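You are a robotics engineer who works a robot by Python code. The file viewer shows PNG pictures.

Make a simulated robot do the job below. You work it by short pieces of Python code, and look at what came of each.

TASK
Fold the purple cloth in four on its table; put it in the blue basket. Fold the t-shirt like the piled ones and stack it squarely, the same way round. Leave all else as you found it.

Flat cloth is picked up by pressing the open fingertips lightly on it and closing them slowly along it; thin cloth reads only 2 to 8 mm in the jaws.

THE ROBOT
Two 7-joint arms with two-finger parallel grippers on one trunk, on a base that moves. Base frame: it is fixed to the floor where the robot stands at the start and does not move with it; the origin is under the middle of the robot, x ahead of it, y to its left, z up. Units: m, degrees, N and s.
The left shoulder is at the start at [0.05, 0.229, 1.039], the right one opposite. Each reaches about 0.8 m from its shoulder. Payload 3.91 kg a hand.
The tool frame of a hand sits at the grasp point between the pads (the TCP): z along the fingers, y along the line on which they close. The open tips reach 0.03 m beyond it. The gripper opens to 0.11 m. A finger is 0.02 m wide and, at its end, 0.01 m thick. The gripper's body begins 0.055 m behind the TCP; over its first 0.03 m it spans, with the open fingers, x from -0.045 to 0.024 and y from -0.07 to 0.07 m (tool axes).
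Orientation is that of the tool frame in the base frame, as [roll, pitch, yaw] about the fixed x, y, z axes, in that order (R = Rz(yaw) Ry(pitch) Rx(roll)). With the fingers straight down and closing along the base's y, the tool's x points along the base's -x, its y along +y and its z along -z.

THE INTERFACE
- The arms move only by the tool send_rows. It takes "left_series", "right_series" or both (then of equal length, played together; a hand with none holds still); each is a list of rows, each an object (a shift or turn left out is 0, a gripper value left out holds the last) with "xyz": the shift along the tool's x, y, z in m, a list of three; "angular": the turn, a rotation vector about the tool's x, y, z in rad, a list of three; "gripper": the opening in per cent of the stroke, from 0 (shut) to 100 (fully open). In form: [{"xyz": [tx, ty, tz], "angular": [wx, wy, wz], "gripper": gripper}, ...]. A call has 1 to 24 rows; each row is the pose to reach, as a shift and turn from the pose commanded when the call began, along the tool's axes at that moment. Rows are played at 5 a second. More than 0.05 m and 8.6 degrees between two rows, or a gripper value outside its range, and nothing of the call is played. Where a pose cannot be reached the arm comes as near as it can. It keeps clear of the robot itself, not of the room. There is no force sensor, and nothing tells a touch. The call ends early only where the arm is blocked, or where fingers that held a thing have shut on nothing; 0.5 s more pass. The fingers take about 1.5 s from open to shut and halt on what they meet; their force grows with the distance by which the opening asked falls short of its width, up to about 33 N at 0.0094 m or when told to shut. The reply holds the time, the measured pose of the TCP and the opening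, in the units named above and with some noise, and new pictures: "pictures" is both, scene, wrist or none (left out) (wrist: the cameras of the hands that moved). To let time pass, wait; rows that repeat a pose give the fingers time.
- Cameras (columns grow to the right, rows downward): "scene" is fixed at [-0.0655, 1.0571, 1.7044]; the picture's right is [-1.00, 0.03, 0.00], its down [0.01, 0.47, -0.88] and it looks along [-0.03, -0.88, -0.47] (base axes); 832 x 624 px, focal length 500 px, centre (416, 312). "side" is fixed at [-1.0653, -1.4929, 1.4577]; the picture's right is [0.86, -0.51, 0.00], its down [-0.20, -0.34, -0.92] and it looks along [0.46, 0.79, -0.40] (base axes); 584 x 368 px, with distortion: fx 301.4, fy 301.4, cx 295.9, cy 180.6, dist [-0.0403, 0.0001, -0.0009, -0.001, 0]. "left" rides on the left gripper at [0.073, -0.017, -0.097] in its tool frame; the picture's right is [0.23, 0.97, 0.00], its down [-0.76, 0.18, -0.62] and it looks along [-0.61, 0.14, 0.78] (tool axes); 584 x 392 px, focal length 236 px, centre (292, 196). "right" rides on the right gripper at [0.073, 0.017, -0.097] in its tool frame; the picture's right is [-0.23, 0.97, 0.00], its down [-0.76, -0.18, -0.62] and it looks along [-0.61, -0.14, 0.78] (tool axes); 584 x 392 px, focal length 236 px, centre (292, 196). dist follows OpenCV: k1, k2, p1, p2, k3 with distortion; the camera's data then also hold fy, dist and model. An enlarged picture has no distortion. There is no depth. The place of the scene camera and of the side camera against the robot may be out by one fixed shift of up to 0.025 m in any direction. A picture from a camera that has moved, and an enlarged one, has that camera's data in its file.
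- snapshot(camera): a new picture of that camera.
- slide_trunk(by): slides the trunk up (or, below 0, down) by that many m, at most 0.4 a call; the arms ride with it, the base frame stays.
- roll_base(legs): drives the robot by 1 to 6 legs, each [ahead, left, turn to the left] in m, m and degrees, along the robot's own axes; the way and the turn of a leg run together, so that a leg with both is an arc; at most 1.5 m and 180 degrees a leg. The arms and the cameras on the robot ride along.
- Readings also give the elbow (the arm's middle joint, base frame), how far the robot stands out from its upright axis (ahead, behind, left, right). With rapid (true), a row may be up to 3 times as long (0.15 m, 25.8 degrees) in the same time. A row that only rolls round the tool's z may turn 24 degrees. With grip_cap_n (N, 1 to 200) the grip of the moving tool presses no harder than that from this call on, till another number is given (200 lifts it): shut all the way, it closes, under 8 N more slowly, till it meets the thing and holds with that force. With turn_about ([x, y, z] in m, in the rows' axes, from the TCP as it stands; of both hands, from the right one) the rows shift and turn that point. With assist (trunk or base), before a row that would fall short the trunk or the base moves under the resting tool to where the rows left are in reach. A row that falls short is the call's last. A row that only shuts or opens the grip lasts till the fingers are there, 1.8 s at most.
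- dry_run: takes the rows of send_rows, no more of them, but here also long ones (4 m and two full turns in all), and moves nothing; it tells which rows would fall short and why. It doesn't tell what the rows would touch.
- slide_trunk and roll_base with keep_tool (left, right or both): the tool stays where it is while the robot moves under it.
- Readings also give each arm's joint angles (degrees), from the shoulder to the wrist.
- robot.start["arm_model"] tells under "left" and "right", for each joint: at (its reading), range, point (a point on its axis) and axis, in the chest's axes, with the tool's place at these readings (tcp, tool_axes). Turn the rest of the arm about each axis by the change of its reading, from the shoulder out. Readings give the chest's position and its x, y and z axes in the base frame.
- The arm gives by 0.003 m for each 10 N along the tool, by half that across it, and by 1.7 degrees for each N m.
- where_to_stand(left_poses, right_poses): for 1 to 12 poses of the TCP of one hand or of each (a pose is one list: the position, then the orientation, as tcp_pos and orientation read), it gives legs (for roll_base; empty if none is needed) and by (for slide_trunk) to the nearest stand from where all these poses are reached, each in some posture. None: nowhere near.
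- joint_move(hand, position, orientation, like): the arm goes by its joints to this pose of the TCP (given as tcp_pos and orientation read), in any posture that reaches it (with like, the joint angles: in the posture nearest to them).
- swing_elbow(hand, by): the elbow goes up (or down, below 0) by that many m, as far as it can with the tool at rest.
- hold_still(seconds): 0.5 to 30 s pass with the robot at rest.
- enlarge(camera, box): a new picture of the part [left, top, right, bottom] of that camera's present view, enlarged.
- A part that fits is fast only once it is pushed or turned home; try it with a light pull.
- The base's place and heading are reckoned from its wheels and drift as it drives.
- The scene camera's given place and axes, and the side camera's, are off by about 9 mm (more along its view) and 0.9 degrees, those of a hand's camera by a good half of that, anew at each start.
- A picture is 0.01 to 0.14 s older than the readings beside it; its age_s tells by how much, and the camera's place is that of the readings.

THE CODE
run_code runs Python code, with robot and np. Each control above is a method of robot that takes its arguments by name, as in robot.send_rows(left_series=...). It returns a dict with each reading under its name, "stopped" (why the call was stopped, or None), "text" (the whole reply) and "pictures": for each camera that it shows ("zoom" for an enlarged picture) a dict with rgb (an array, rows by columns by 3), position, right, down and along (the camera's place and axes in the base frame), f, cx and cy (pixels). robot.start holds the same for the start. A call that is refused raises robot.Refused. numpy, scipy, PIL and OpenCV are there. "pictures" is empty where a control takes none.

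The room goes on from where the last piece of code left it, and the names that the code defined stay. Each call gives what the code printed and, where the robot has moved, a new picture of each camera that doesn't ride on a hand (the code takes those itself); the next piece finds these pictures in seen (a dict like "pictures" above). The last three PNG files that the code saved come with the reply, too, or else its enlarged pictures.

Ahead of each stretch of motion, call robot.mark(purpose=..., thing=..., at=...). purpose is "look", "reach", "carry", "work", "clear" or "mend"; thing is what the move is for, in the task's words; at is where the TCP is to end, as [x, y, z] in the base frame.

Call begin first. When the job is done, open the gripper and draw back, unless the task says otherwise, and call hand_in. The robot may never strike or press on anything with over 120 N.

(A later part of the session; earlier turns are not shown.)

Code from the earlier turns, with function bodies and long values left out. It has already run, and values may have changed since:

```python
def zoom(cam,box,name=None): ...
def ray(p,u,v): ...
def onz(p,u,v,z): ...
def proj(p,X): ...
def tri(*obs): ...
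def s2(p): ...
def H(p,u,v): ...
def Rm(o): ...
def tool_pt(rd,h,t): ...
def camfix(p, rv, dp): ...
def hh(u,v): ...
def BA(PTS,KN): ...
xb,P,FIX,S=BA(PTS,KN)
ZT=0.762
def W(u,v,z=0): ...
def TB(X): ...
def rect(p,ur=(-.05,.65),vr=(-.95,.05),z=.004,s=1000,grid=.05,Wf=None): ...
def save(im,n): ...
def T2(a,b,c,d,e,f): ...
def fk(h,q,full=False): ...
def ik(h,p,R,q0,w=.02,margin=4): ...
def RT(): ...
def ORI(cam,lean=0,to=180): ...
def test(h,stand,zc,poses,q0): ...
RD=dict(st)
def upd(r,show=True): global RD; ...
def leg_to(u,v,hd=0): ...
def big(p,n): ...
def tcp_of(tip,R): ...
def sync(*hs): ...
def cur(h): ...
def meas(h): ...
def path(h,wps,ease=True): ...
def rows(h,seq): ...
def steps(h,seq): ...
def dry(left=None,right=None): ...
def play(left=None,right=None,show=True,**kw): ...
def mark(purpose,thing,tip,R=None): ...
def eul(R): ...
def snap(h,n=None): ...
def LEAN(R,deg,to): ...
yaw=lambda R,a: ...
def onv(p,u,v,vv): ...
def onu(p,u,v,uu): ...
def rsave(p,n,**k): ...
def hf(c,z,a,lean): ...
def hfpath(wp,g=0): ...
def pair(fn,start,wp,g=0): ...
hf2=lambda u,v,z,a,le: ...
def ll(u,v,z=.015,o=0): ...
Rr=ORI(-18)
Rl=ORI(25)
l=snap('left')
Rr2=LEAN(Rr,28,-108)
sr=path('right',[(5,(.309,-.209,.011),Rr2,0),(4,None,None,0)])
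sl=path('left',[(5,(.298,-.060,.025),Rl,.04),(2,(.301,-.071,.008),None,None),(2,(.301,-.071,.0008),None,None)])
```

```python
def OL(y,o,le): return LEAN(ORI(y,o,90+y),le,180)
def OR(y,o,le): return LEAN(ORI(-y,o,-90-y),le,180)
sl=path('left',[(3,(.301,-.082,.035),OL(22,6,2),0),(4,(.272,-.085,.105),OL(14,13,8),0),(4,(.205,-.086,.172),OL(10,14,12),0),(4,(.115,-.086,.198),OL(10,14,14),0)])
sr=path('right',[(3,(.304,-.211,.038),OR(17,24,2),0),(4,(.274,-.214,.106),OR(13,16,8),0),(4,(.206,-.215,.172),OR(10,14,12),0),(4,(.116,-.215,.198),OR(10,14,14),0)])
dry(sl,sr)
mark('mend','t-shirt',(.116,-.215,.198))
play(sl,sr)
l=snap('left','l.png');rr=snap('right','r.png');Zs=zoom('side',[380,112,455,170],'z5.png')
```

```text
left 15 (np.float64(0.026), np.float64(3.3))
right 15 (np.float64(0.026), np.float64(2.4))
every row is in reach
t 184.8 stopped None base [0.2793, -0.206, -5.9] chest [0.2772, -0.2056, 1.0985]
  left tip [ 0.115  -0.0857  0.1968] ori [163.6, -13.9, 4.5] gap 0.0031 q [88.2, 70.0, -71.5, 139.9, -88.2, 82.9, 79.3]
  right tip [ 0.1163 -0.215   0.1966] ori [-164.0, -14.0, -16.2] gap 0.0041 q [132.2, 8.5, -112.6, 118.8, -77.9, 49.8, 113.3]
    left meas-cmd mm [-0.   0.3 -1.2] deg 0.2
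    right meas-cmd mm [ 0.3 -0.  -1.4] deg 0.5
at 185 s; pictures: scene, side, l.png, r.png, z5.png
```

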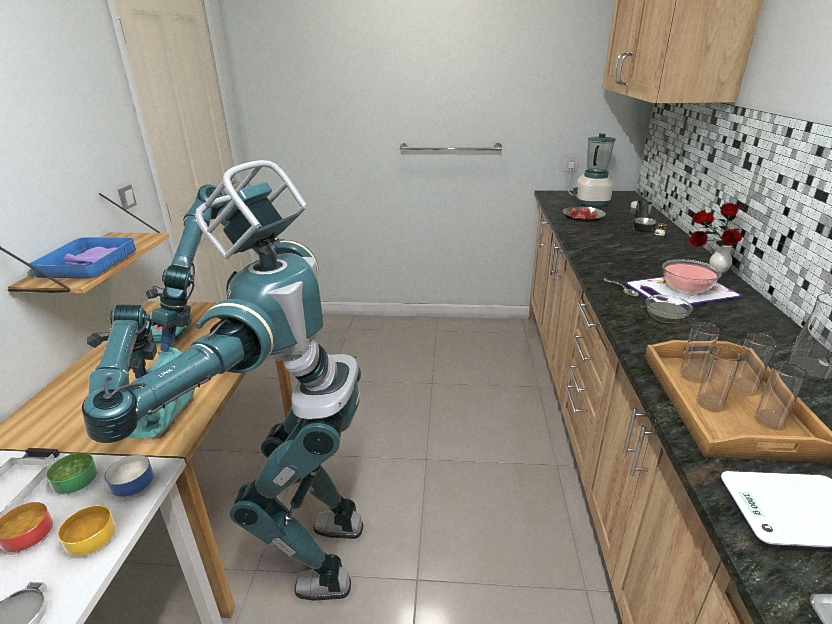

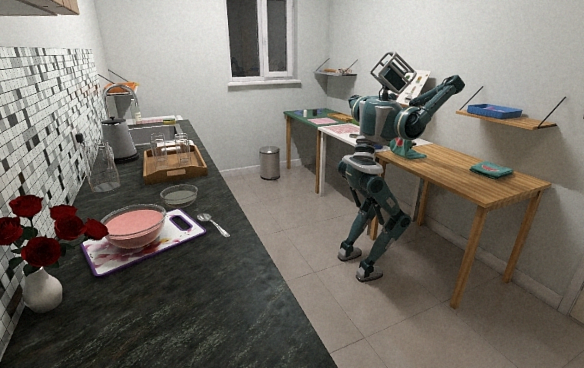

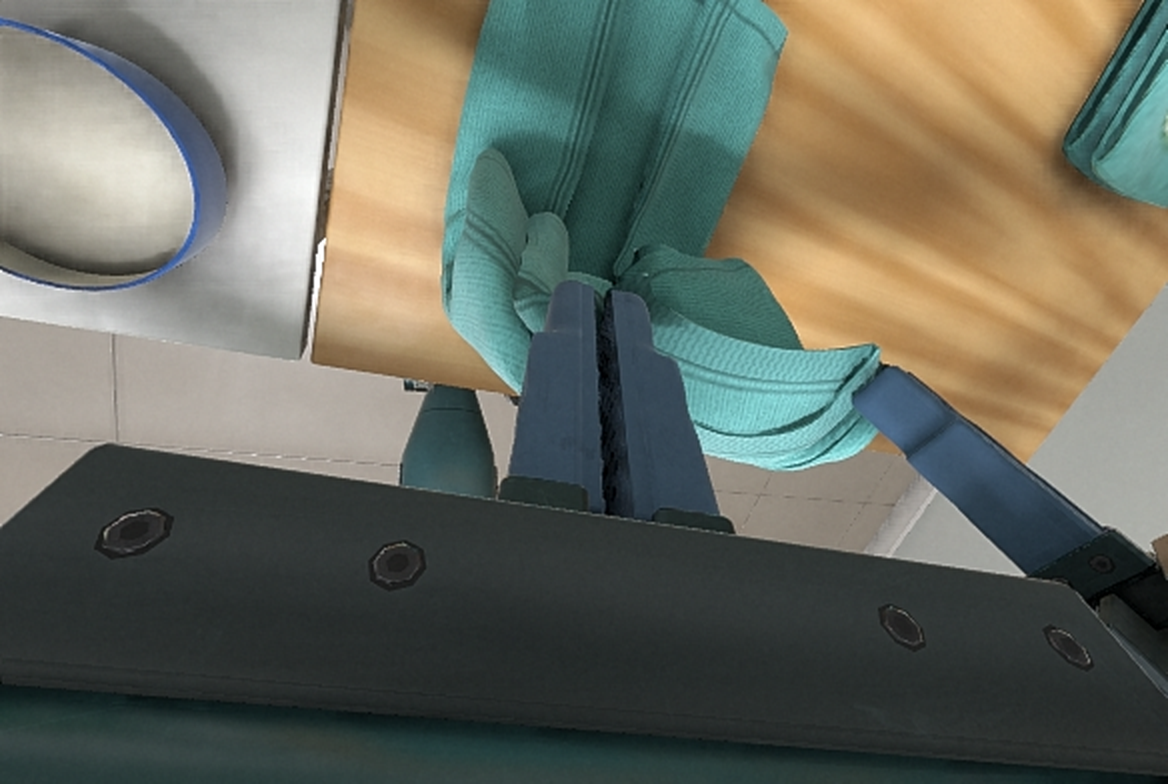

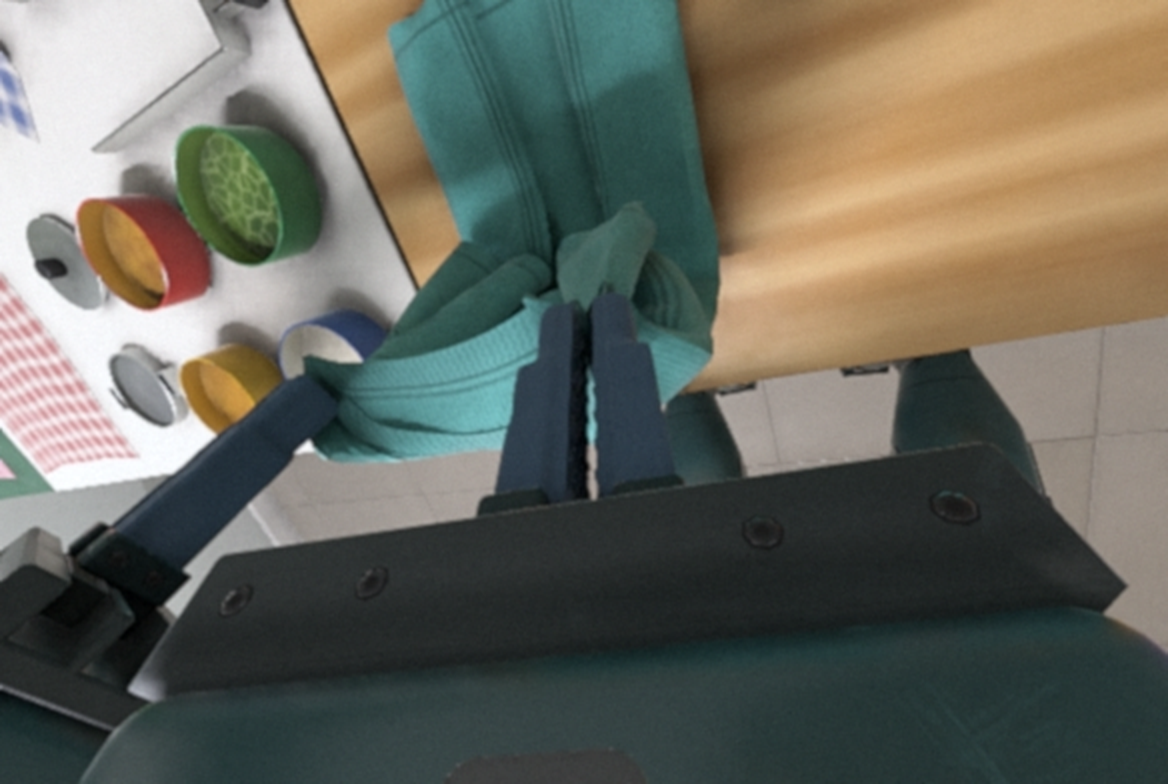

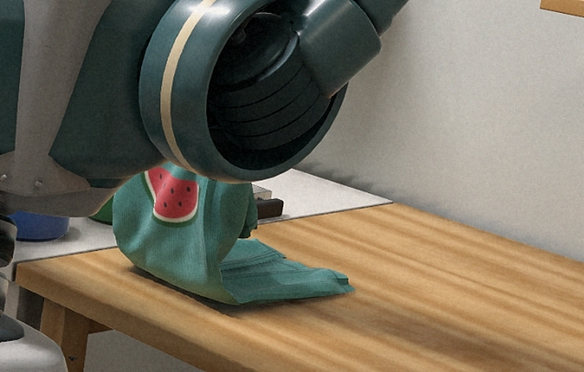

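```python
a=zoom('left',[200,40,420,188],'l.png');b=zoom('right',[190,70,380,198],'r.png');Z=zoom('scene',[105,335,215,450],'z4.png')
print(RD['left_elbow'],RD['right_elbow'])
for n,A,B in(('L sleeve cone',(492,148),(470,243)),('L 2nd cone',(545,212),(535,256)),('R cone',(655,246),(570,238)),('R cone outer',(742,260),(635,203))):
    X,r_=tri((l,*hh(*A)),(rr,*hh(*B)));print(n,TB(X),r_)
print('L bulge',TB(onz(l,*hh(443,290),ZT+.05)),'R bulge',TB(onz(rr,*hh(716,300),ZT+.05)))
print('hem',TB(onz(l,*hh(787,30),ZT+.01)),TB(onz(rr,*hh(392,26),ZT+.01)),TB(onz(l,*hh(490,3),ZT+.01)),TB(onz(rr,*hh(678,3),ZT+.01)))
```

```text
[0.505, 0.287, 1.101] [0.5318, -0.4911, 1.3]
L sleeve cone [ 0.152  -0.074   0.0211] [0.0014, 0.0014]
L 2nd cone [ 0.1289 -0.1151  0.0123] [0.0015, 0.0015]
R cone [ 0.1344 -0.1667  0.0665] [0.0, 0.0]
R cone outer [ 0.1422 -0.2125  0.0852] [0.001, 0.001]
L bulge [ 0.0764 -0.0619  0.05  ] R bulge [ 0.0748 -0.2344  0.05  ]
hem [ 0.2777 -0.2309  0.01  ] [ 0.2876 -0.075   0.01  ] [ 0.2173 -0.0582  0.01  ] [ 0.2265 -0.2452  0.01  ]
at 185 s; pictures: l.png, r.png, z4.png
```

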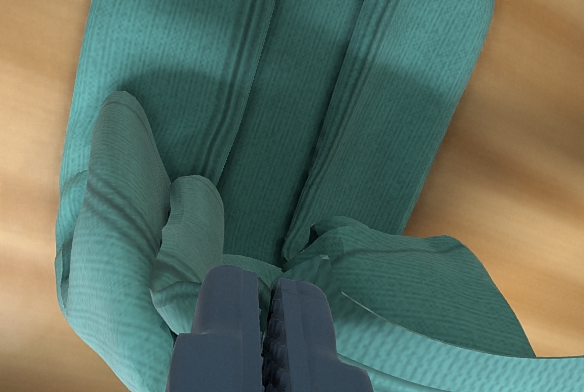

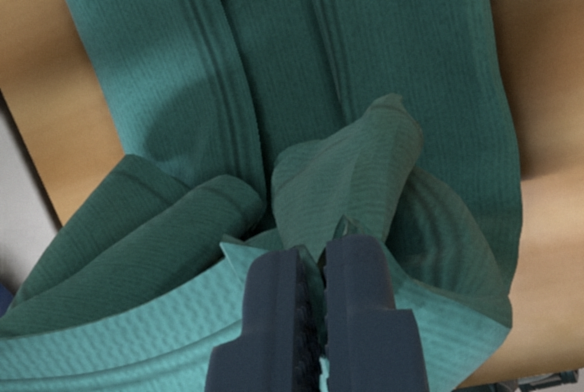

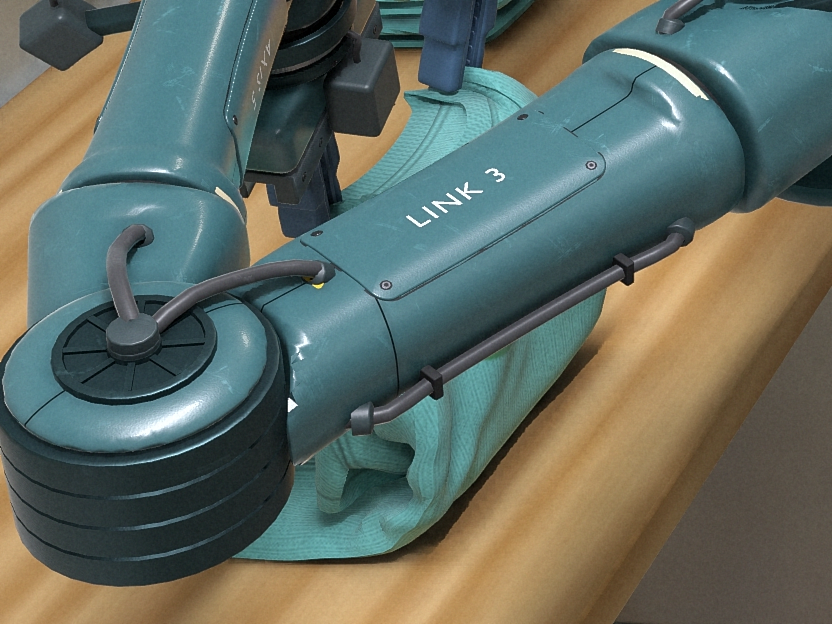

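```python
wp=[(3,.135,-.016,.197,10,14,13),(4,.198,-.008,.162,10,14,11),(4,.255,.001,.098,11,14,8),(4,.287,0,.040,13,14,4),(2,.293,0,.020,14,14,2)]
sl=path('left',[(n,(u,-.086+dv,z),OL(y,o,le),0) for n,u,dv,z,y,o,le in wp]);sr=path('right',[(n,(u,-.215+dv,z),OR(y,o,le),0) for n,u,dv,z,y,o,le in wp])
dry(sl,sr)
mark('mend','t-shirt',(.293,-.215,.02))
play(sl,sr)
l=snap('left','l.png');rr=snap('right');Z=zoom('scene',[70,375,190,465],'z4.png');Zs=zoom('side',[388,138,443,173],'z5.png')
```

```text
left 17 (np.float64(0.023), np.float64(1.1))
right 17 (np.float64(0.023), np.float64(1.1))
every row is in reach
t 189.1 stopped None base [0.2793, -0.206, -5.9] chest [0.2768, -0.2056, 1.0971]
  left tip [ 0.2933 -0.0858  0.0187] ori [165.5, -2.0, 8.0] gap 0.0031 q [72.3, 44.5, -82.8, 87.6, -95.8, 71.0, 55.4]
  right tip [ 0.2926 -0.216   0.0188] ori [-165.9, -2.3, -19.8] gap 0.0041 q [95.4, 1.8, -119.8, 69.0, -71.2, 50.5, 74.3]
    left meas-cmd mm [ 0.3  0.2 -1.3] deg 0.1
    right meas-cmd mm [-0.4 -1.  -1.2] deg 0.6
at 189 s; pictures: scene, side, l.png, z4.png, z5.png
```

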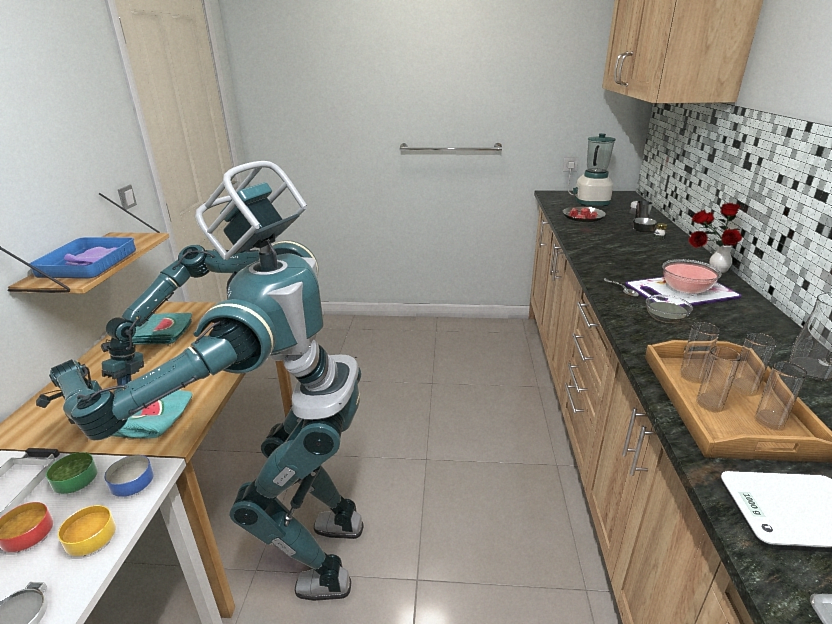

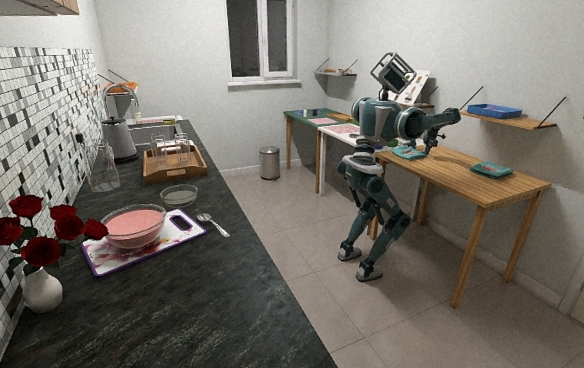

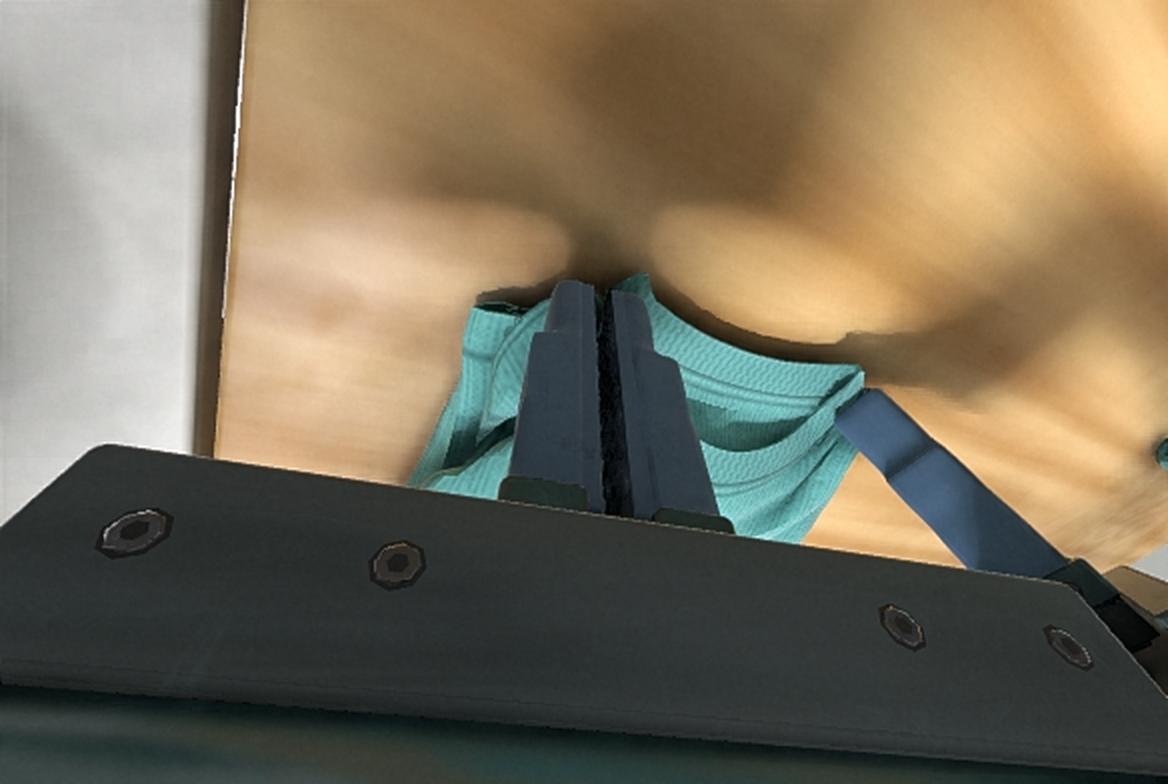

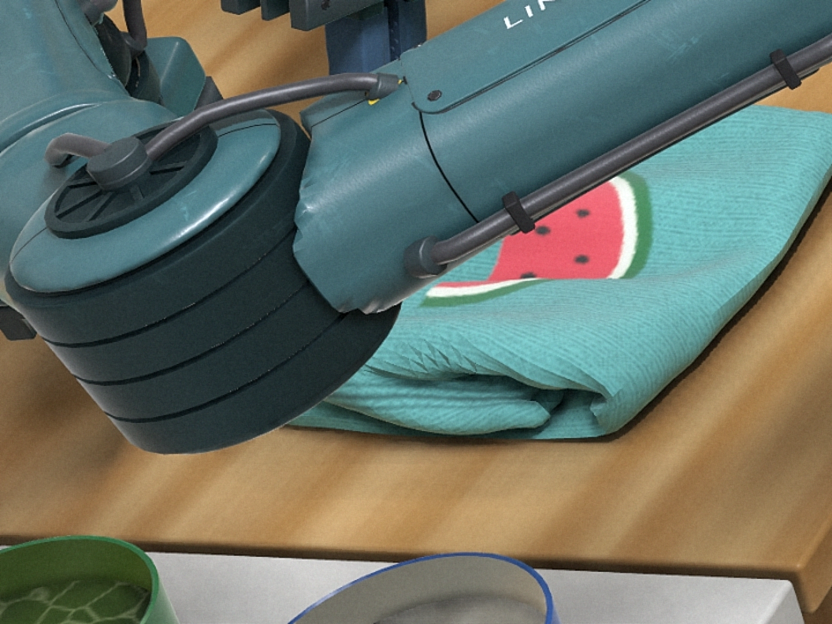

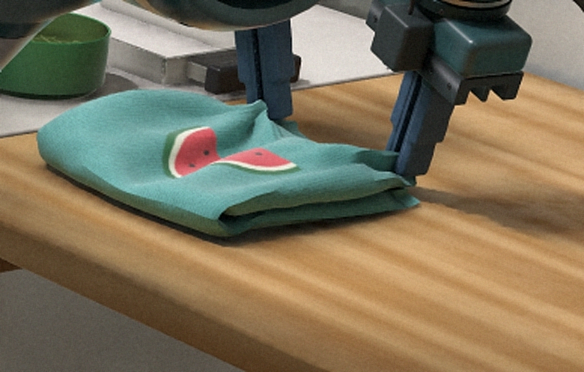

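```python
d=FIX('side',Zs);s=FIX('scene',Z)
for vv in(-.08,-.10):print(vv,[onv(d,u,v,vv) for u,v in((70,104),(150,90),(200,92),(235,105))],[onv(s,u,v,vv) for u,v in((430,298),(560,282),(610,280))])
print('right side',[onv(d,u,v,-.235) for u,v in((222,215),(300,190),(400,178),(420,205))])
print('left outline',[TB(onz(s,u,v,ZT+.004)) for u,v in((285,425),(440,437),(600,438))])
big(rr,'r.png');Z=zoom('scene',[110,400,175,449],'z4.png')
```

```text
-0.08 [array([ 0.1105, -0.08  ,  0.0498]), array([ 0.1831, -0.08  ,  0.0509]), array([ 0.2311, -0.08  ,  0.0434]), array([ 0.267 , -0.08  ,  0.0291])] [array([ 0.1807, -0.08  ,  0.0558]), array([ 0.1234, -0.08  ,  0.0665]), array([ 0.1021, -0.08  ,  0.0684])]
-0.1 [array([ 0.0914, -0.1   ,  0.0579]), array([ 0.1632, -0.1   ,  0.059 ]), array([ 0.2106, -0.1   ,  0.0515]), array([ 0.2461, -0.1   ,  0.0374])] [array([ 0.198 , -0.1   ,  0.0383]), array([ 0.1395, -0.1   ,  0.0492]), array([ 0.1178, -0.1   ,  0.0512])]
right side [array([ 0.1088, -0.235 ,  0.0167]), array([ 0.176 , -0.235 ,  0.0248]), array([ 0.2677, -0.235 ,  0.0206]), array([ 0.2918, -0.235 , -0.0023])]
left outline [array([ 0.2456, -0.0602,  0.004 ]), array([ 0.1781, -0.0569,  0.004 ]), array([ 0.1127, -0.06  ,  0.004 ])]
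at 189 s; pictures: r.png, z4.png
```

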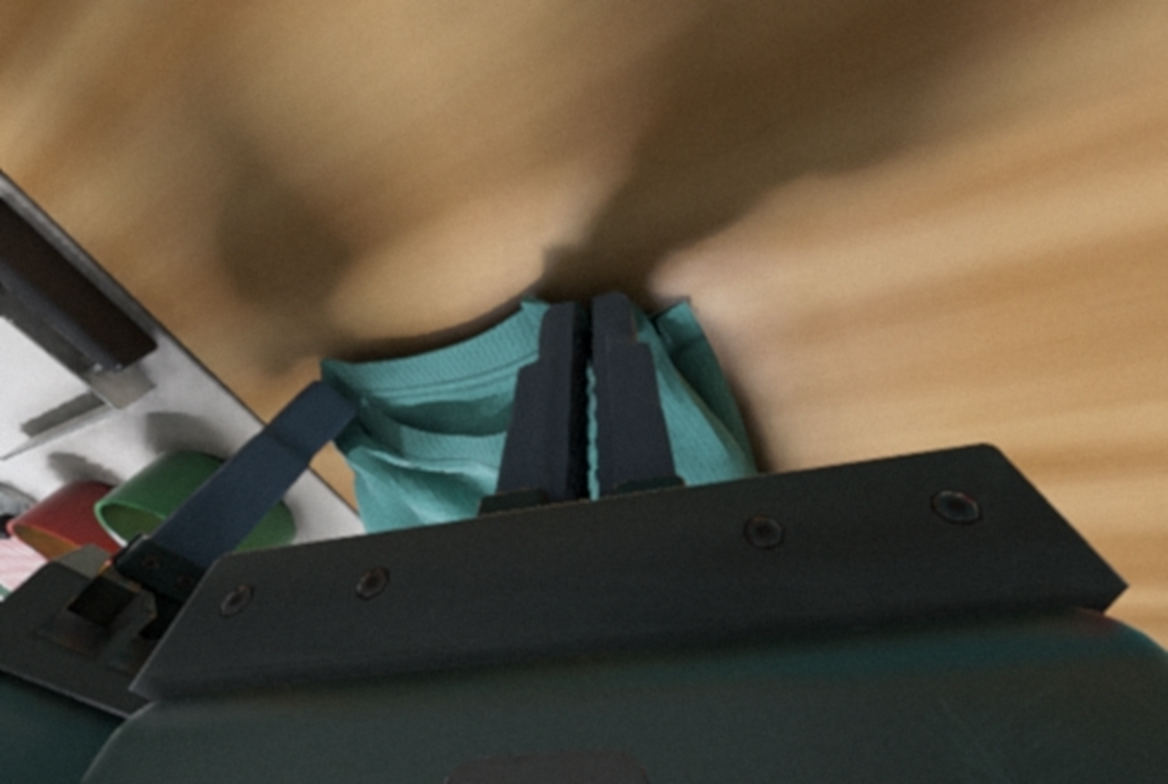

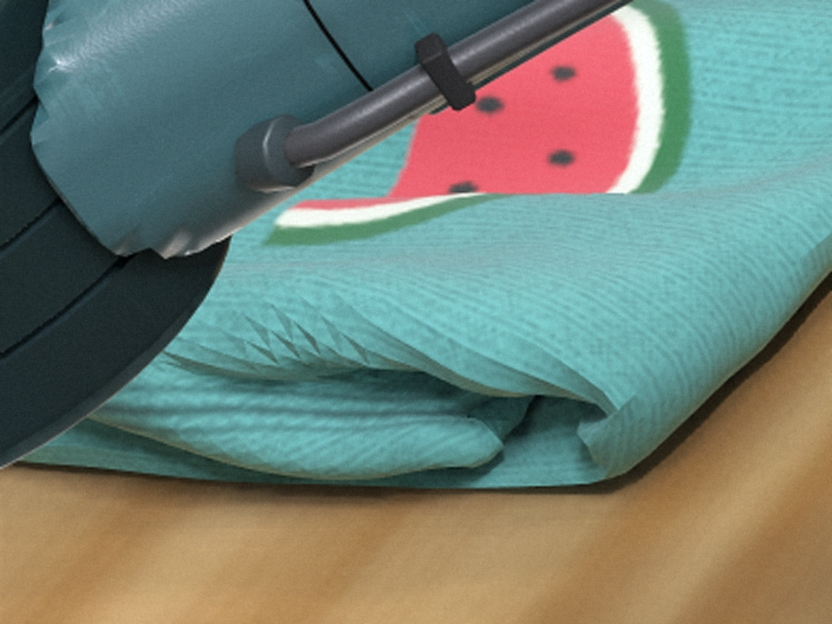

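```python
sl=path('left',[(4,(.262,-.096,.080),OL(12,18,5),0),(6,(.165,-.150,.180),OL(10,30,10),0)])
sr=path('right',[(4,(.280,-.215,.045),OR(13,18,4),0),(6,(.232,-.218,.105),OR(10,26,8),0)])
print(max(np.linalg.norm(a[0]-b[0]) for a,b in zip(sl,sr)))
dry(sl,sr)
```

```text
0.12852983237424806
left 10 (np.float64(0.029), np.float64(2.3))
right 10 (np.float64(0.016), np.float64(1.7))
every row is in reach
at 189 s; pictures: scene, side
```

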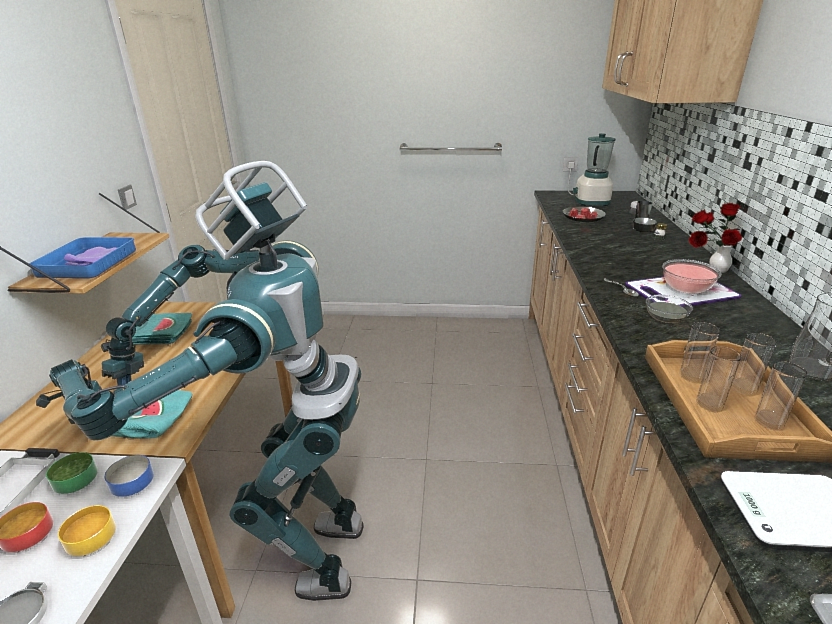

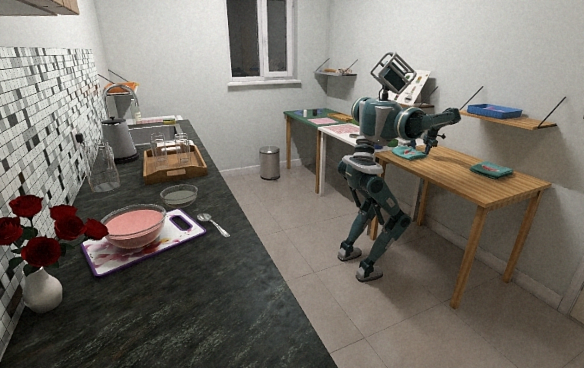

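```python
mark('mend','t-shirt',(.165,-.15,.18))
play(sl,sr)
l=snap('left','l.png');rr=snap('right','r.png');Z=zoom('scene',[100,345,210,450],'z4.png');print(RD['left_elbow'],RD['right_elbow'])
```

```text
t 191.5 stopped None base [0.2793, -0.206, -5.9] chest [0.2773, -0.2056, 1.0977]
  left tip [ 0.1644 -0.1496  0.1793] ori [148.3, -9.8, 4.1] gap 0.0032 q [79.1, 63.0, -71.6, 129.3, -89.1, 66.8, 73.2]
  right tip [ 0.2314 -0.2183  0.1041] ori [-152.8, -7.9, -15.8] gap 0.0041 q [110.5, 14.8, -121.3, 100.5, -81.9, 34.7, 89.8]
    left meas-cmd mm [-0.6  0.4 -0.7] deg 0.1
    right meas-cmd mm [-0.6 -0.3 -0.9] deg 0.3
[0.535, 0.2658, 1.074] [0.5821, -0.5323, 1.195]
at 192 s; pictures: scene, side, l.png, r.png, z4.png
```

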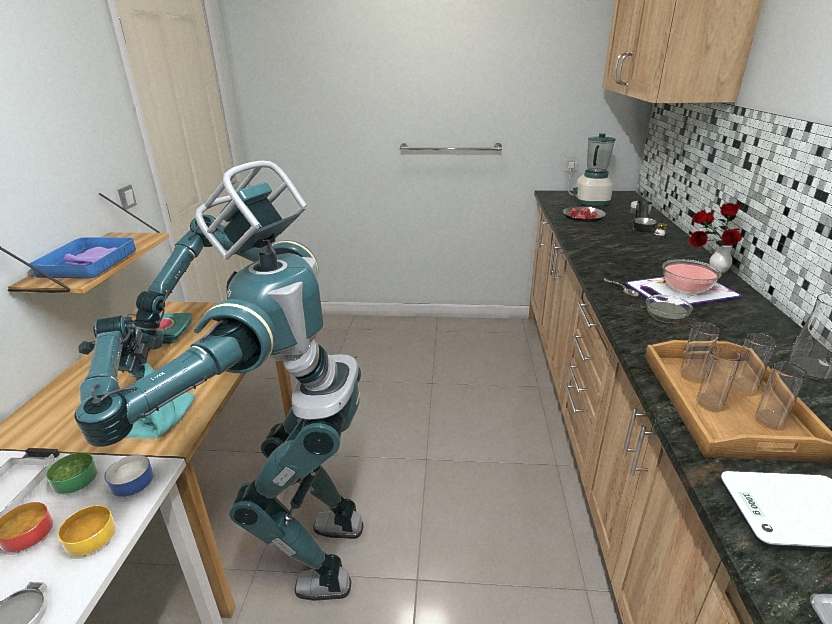

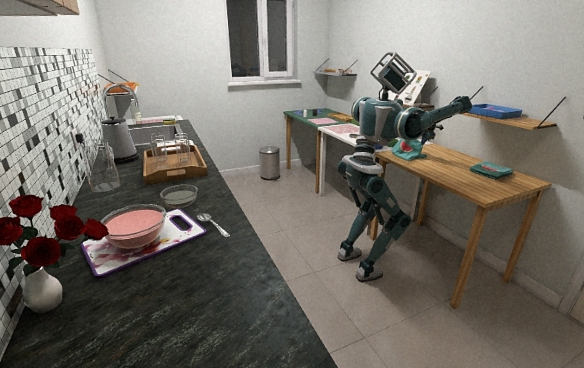

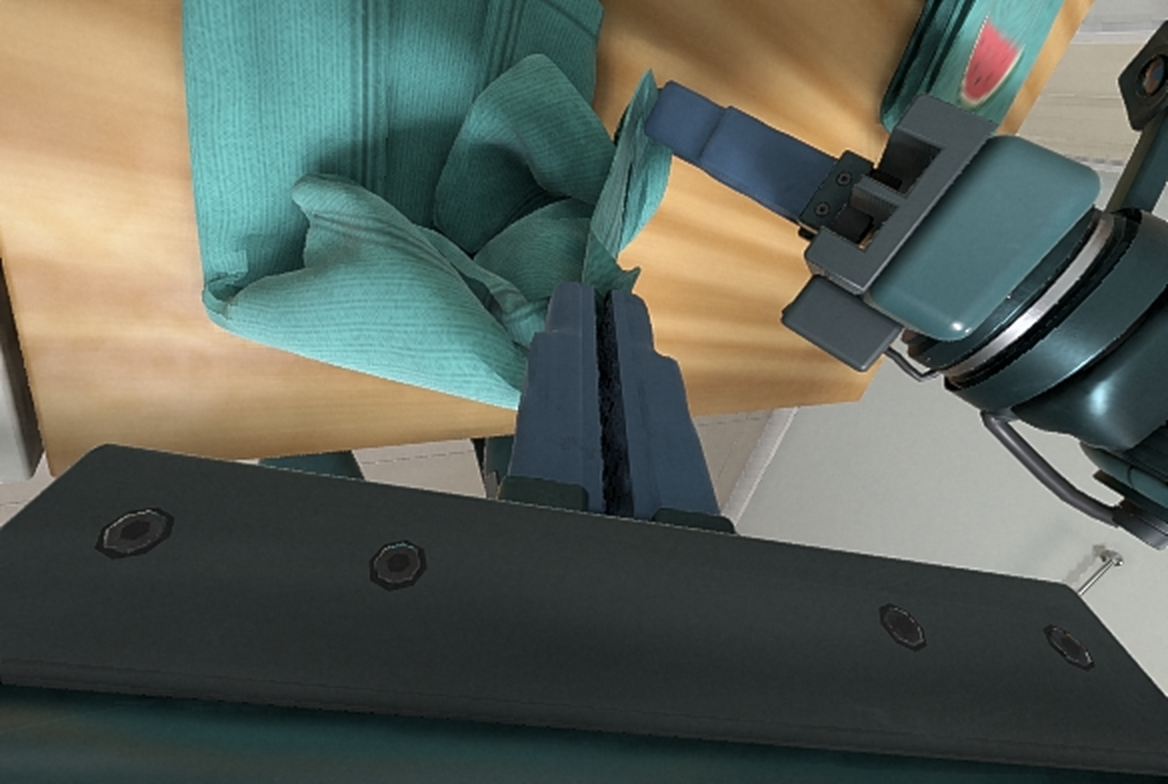

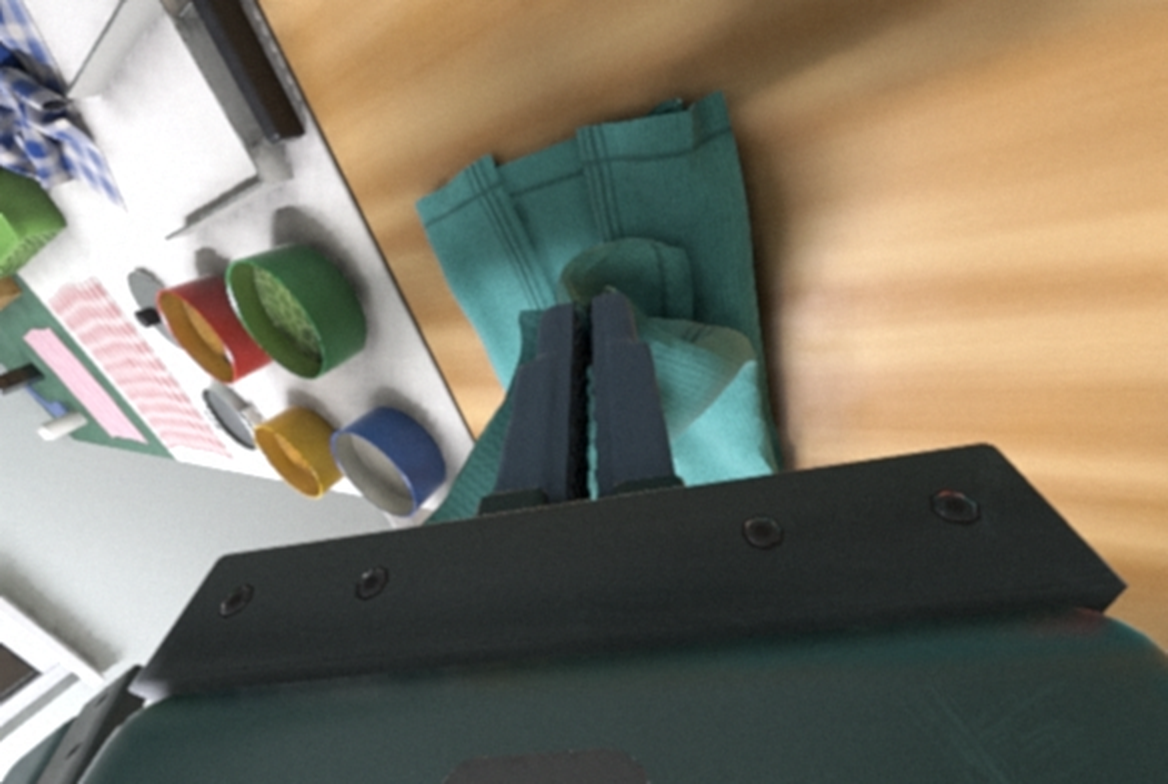

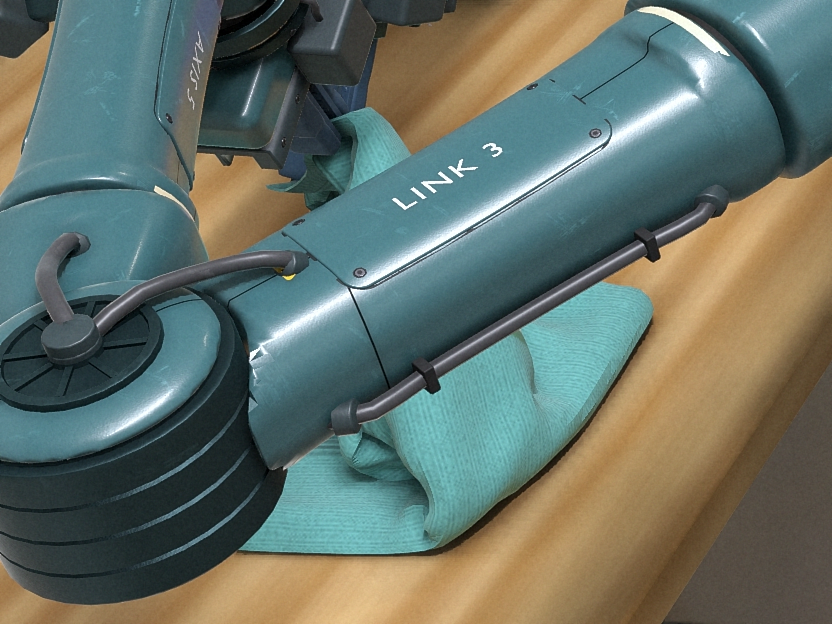

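```python
print(TB(onz(l,*hh(300,185),ZT+.014)),TB(onz(l,*hh(205,295),ZT+.014)),TB(onz(l,*hh(540,58),ZT+.02)))
sl=path('left',[(4,(.135,-.165,.193),OL(10,31,11),0),(3,(.165,-.150,.155),OL(10,30,9),0),(4,(.225,-.112,.100),OL(11,23,7),0),(4,(.275,-.087,.048),OL(13,16,4),0),(3,(.296,-.085,.020),OL(14,14,2),0)])
sr=path('right',[(4,(.208,-.222,.118),OR(10,28,8),0),(3,(.228,-.222,.098),OR(10,26,7),0),(4,(.262,-.220,.066),OR(11,21,5),0),(4,(.286,-.214,.036),OR(13,16,3),0),(3,(.296,-.214,.020),OR(14,14,2),0)])
print(max(np.linalg.norm(a[0]-b[0]) for a,b in zip(sl,sr)))
dry(sl,sr)
```

```text
[ 0.1588 -0.0973  0.014 ] [ 0.1026 -0.0615  0.014 ] [ 0.2444 -0.1984  0.02  ]
0.129
left 18 (np.float64(0.023), np.float64(2.1))
right 18 (np.float64(0.013), np.float64(1.5))
every row is in reach
at 192 s; pictures: scene, side
```

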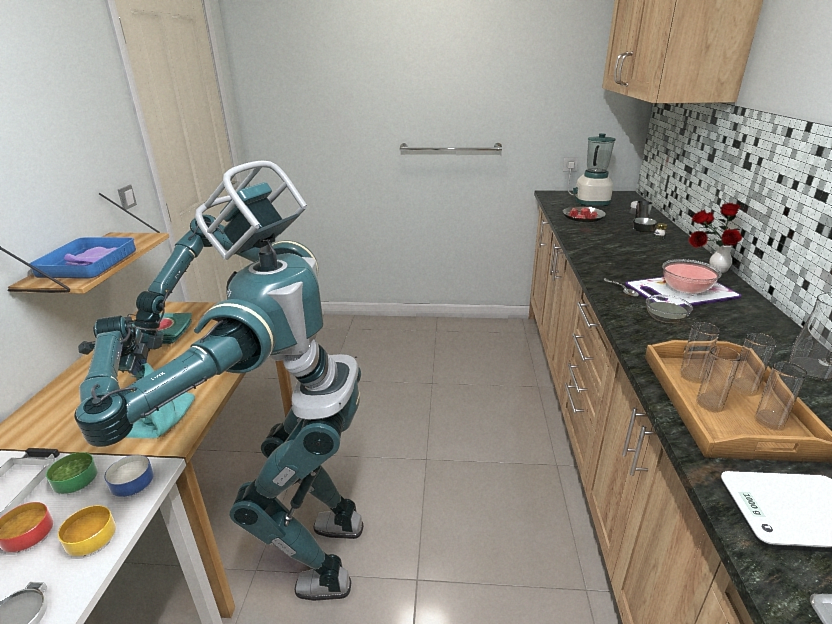

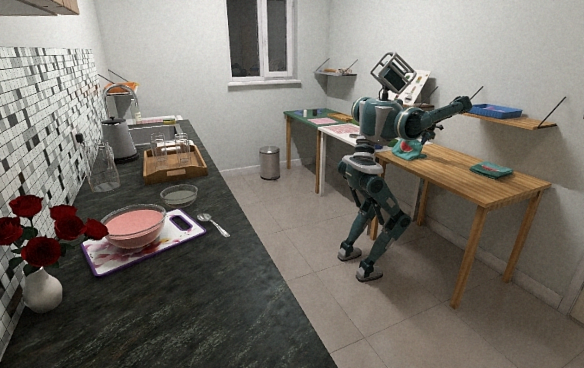

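```python
sl=path('left',[(5,(.132,-.168,.197),OL(10,31,11),0)]);sr=path('right',[(5,(.205,-.222,.120),OR(10,28,8),0)])
mark('mend','t-shirt',(.132,-.168,.197))
play(sl,sr)
l=snap('left','l.png');Z=zoom('scene',[100,345,210,450],'z4.png');Zs=zoom('side',[380,118,450,168],'z5.png')
```

```text
t 193.2 stopped None base [0.2793, -0.206, -5.9] chest [0.2772, -0.2057, 1.0977]
  left tip [ 0.1325 -0.1679  0.1953] ori [147.0, -10.8, 4.1] gap 0.0032 q [80.5, 62.9, -69.9, 136.4, -90.3, 67.1, 80.9]
  right tip [ 0.2054 -0.2224  0.1193] ori [-151.1, -7.9, -16.0] gap 0.0041 q [114.1, 17.1, -121.8, 107.9, -85.7, 32.8, 96.5]
    left meas-cmd mm [ 0.5  0.1 -1.7] deg 0.1
    right meas-cmd mm [ 0.4 -0.4 -0.7] deg 0.5
at 194 s; pictures: scene, side, l.png, z4.png, z5.png
```

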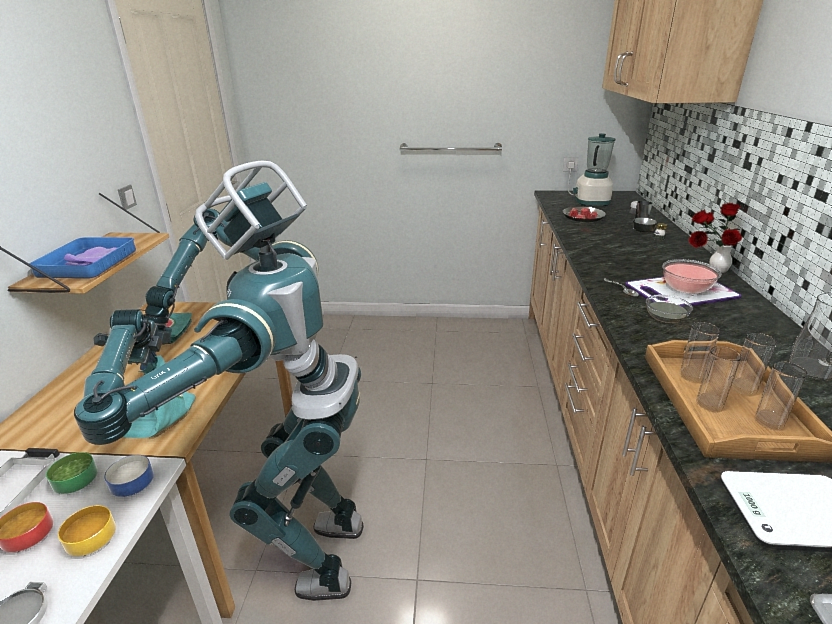

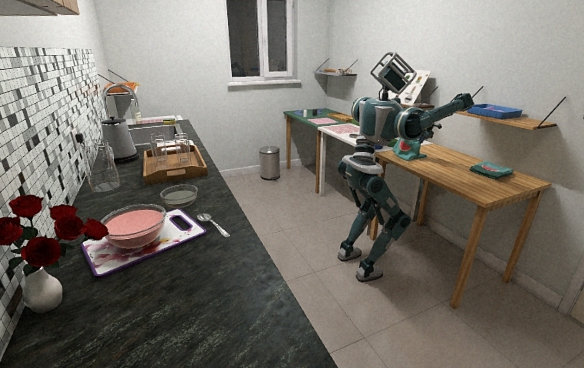

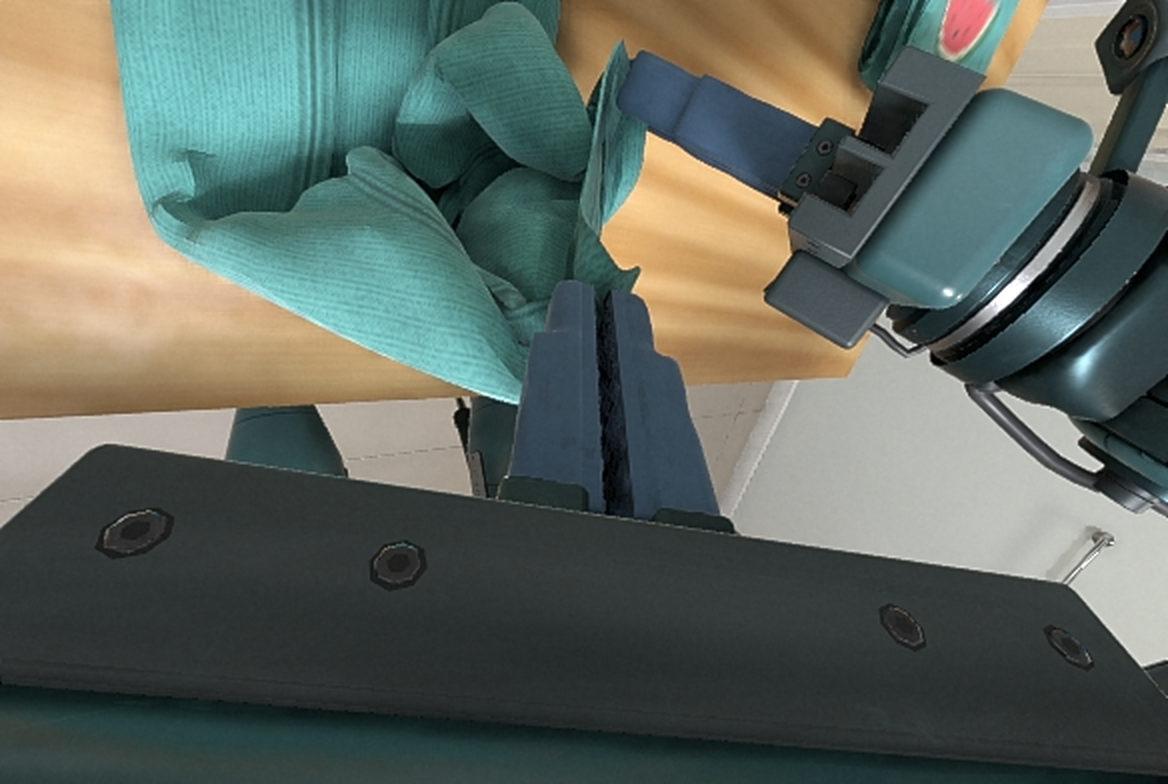

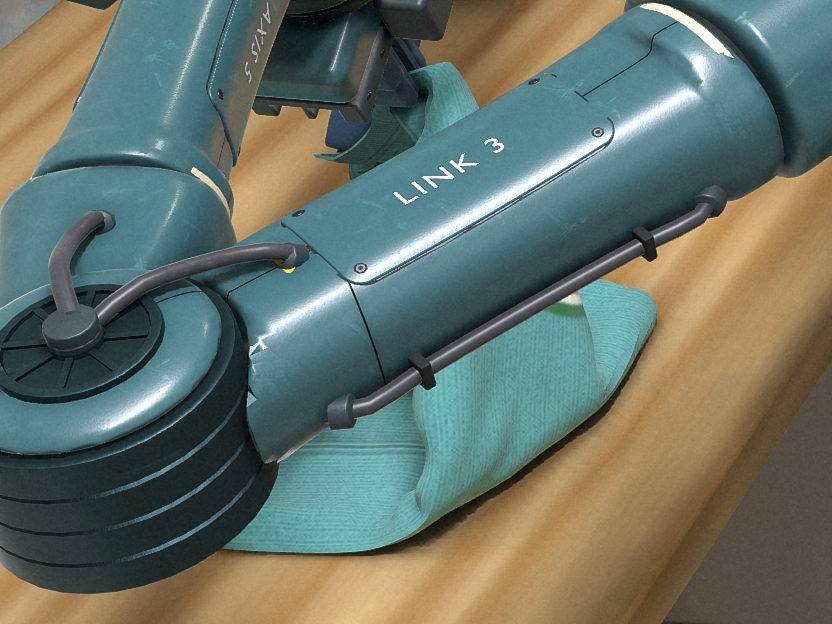

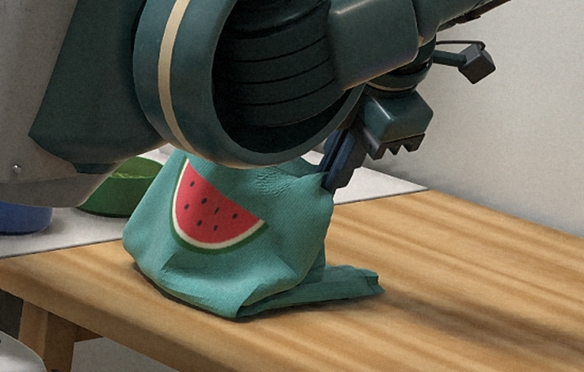

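```python
sl=path('left',[(3,(.150,-.160,.160),OL(10,30,9),0),(4,(.212,-.115,.108),OL(11,23,7),0),(4,(.270,-.085,.052),OL(13,16,4),0),(3,(.297,-.085,.020),OL(14,14,2),0)])
sr=path('right',[(3,(.218,-.224,.100),OR(10,26,7),0),(4,(.255,-.220,.070),OR(11,21,5),0),(4,(.283,-.212,.040),OR(13,16,3),0),(3,(.297,-.214,.020),OR(14,14,2),0)])
print(max(np.linalg.norm(a[0]-b[0]) for a,b in zip(sl,sr)))
mark('mend','t-shirt',(.297,-.214,.02))
play(sl,sr)
l=snap('left','l.png');rr=snap('right');Z=zoom('scene',[80,375,200,465],'z4.png');Zs=zoom('side',[388,138,443,173],'z5.png')
```

```text
0.129
t 197.0 stopped None base [0.2793, -0.206, -5.9] chest [0.2771, -0.2057, 1.0977]
  left tip [ 0.2968 -0.0846  0.0193] ori [165.5, -2.2, 8.2] gap 0.0031 q [72.2, 44.2, -82.4, 86.9, -96.0, 71.1, 55.1]
  right tip [ 0.2964 -0.2147  0.0194] ori [-165.9, -2.2, -19.9] gap 0.0041 q [95.2, 1.2, -120.0, 67.5, -70.4, 50.8, 73.4]
    left meas-cmd mm [-0.2  0.4 -0.7] deg 0.3
    right meas-cmd mm [-0.6 -0.7 -0.6] deg 0.5
at 197 s; pictures: scene, side, l.png, z4.png, z5.png
```

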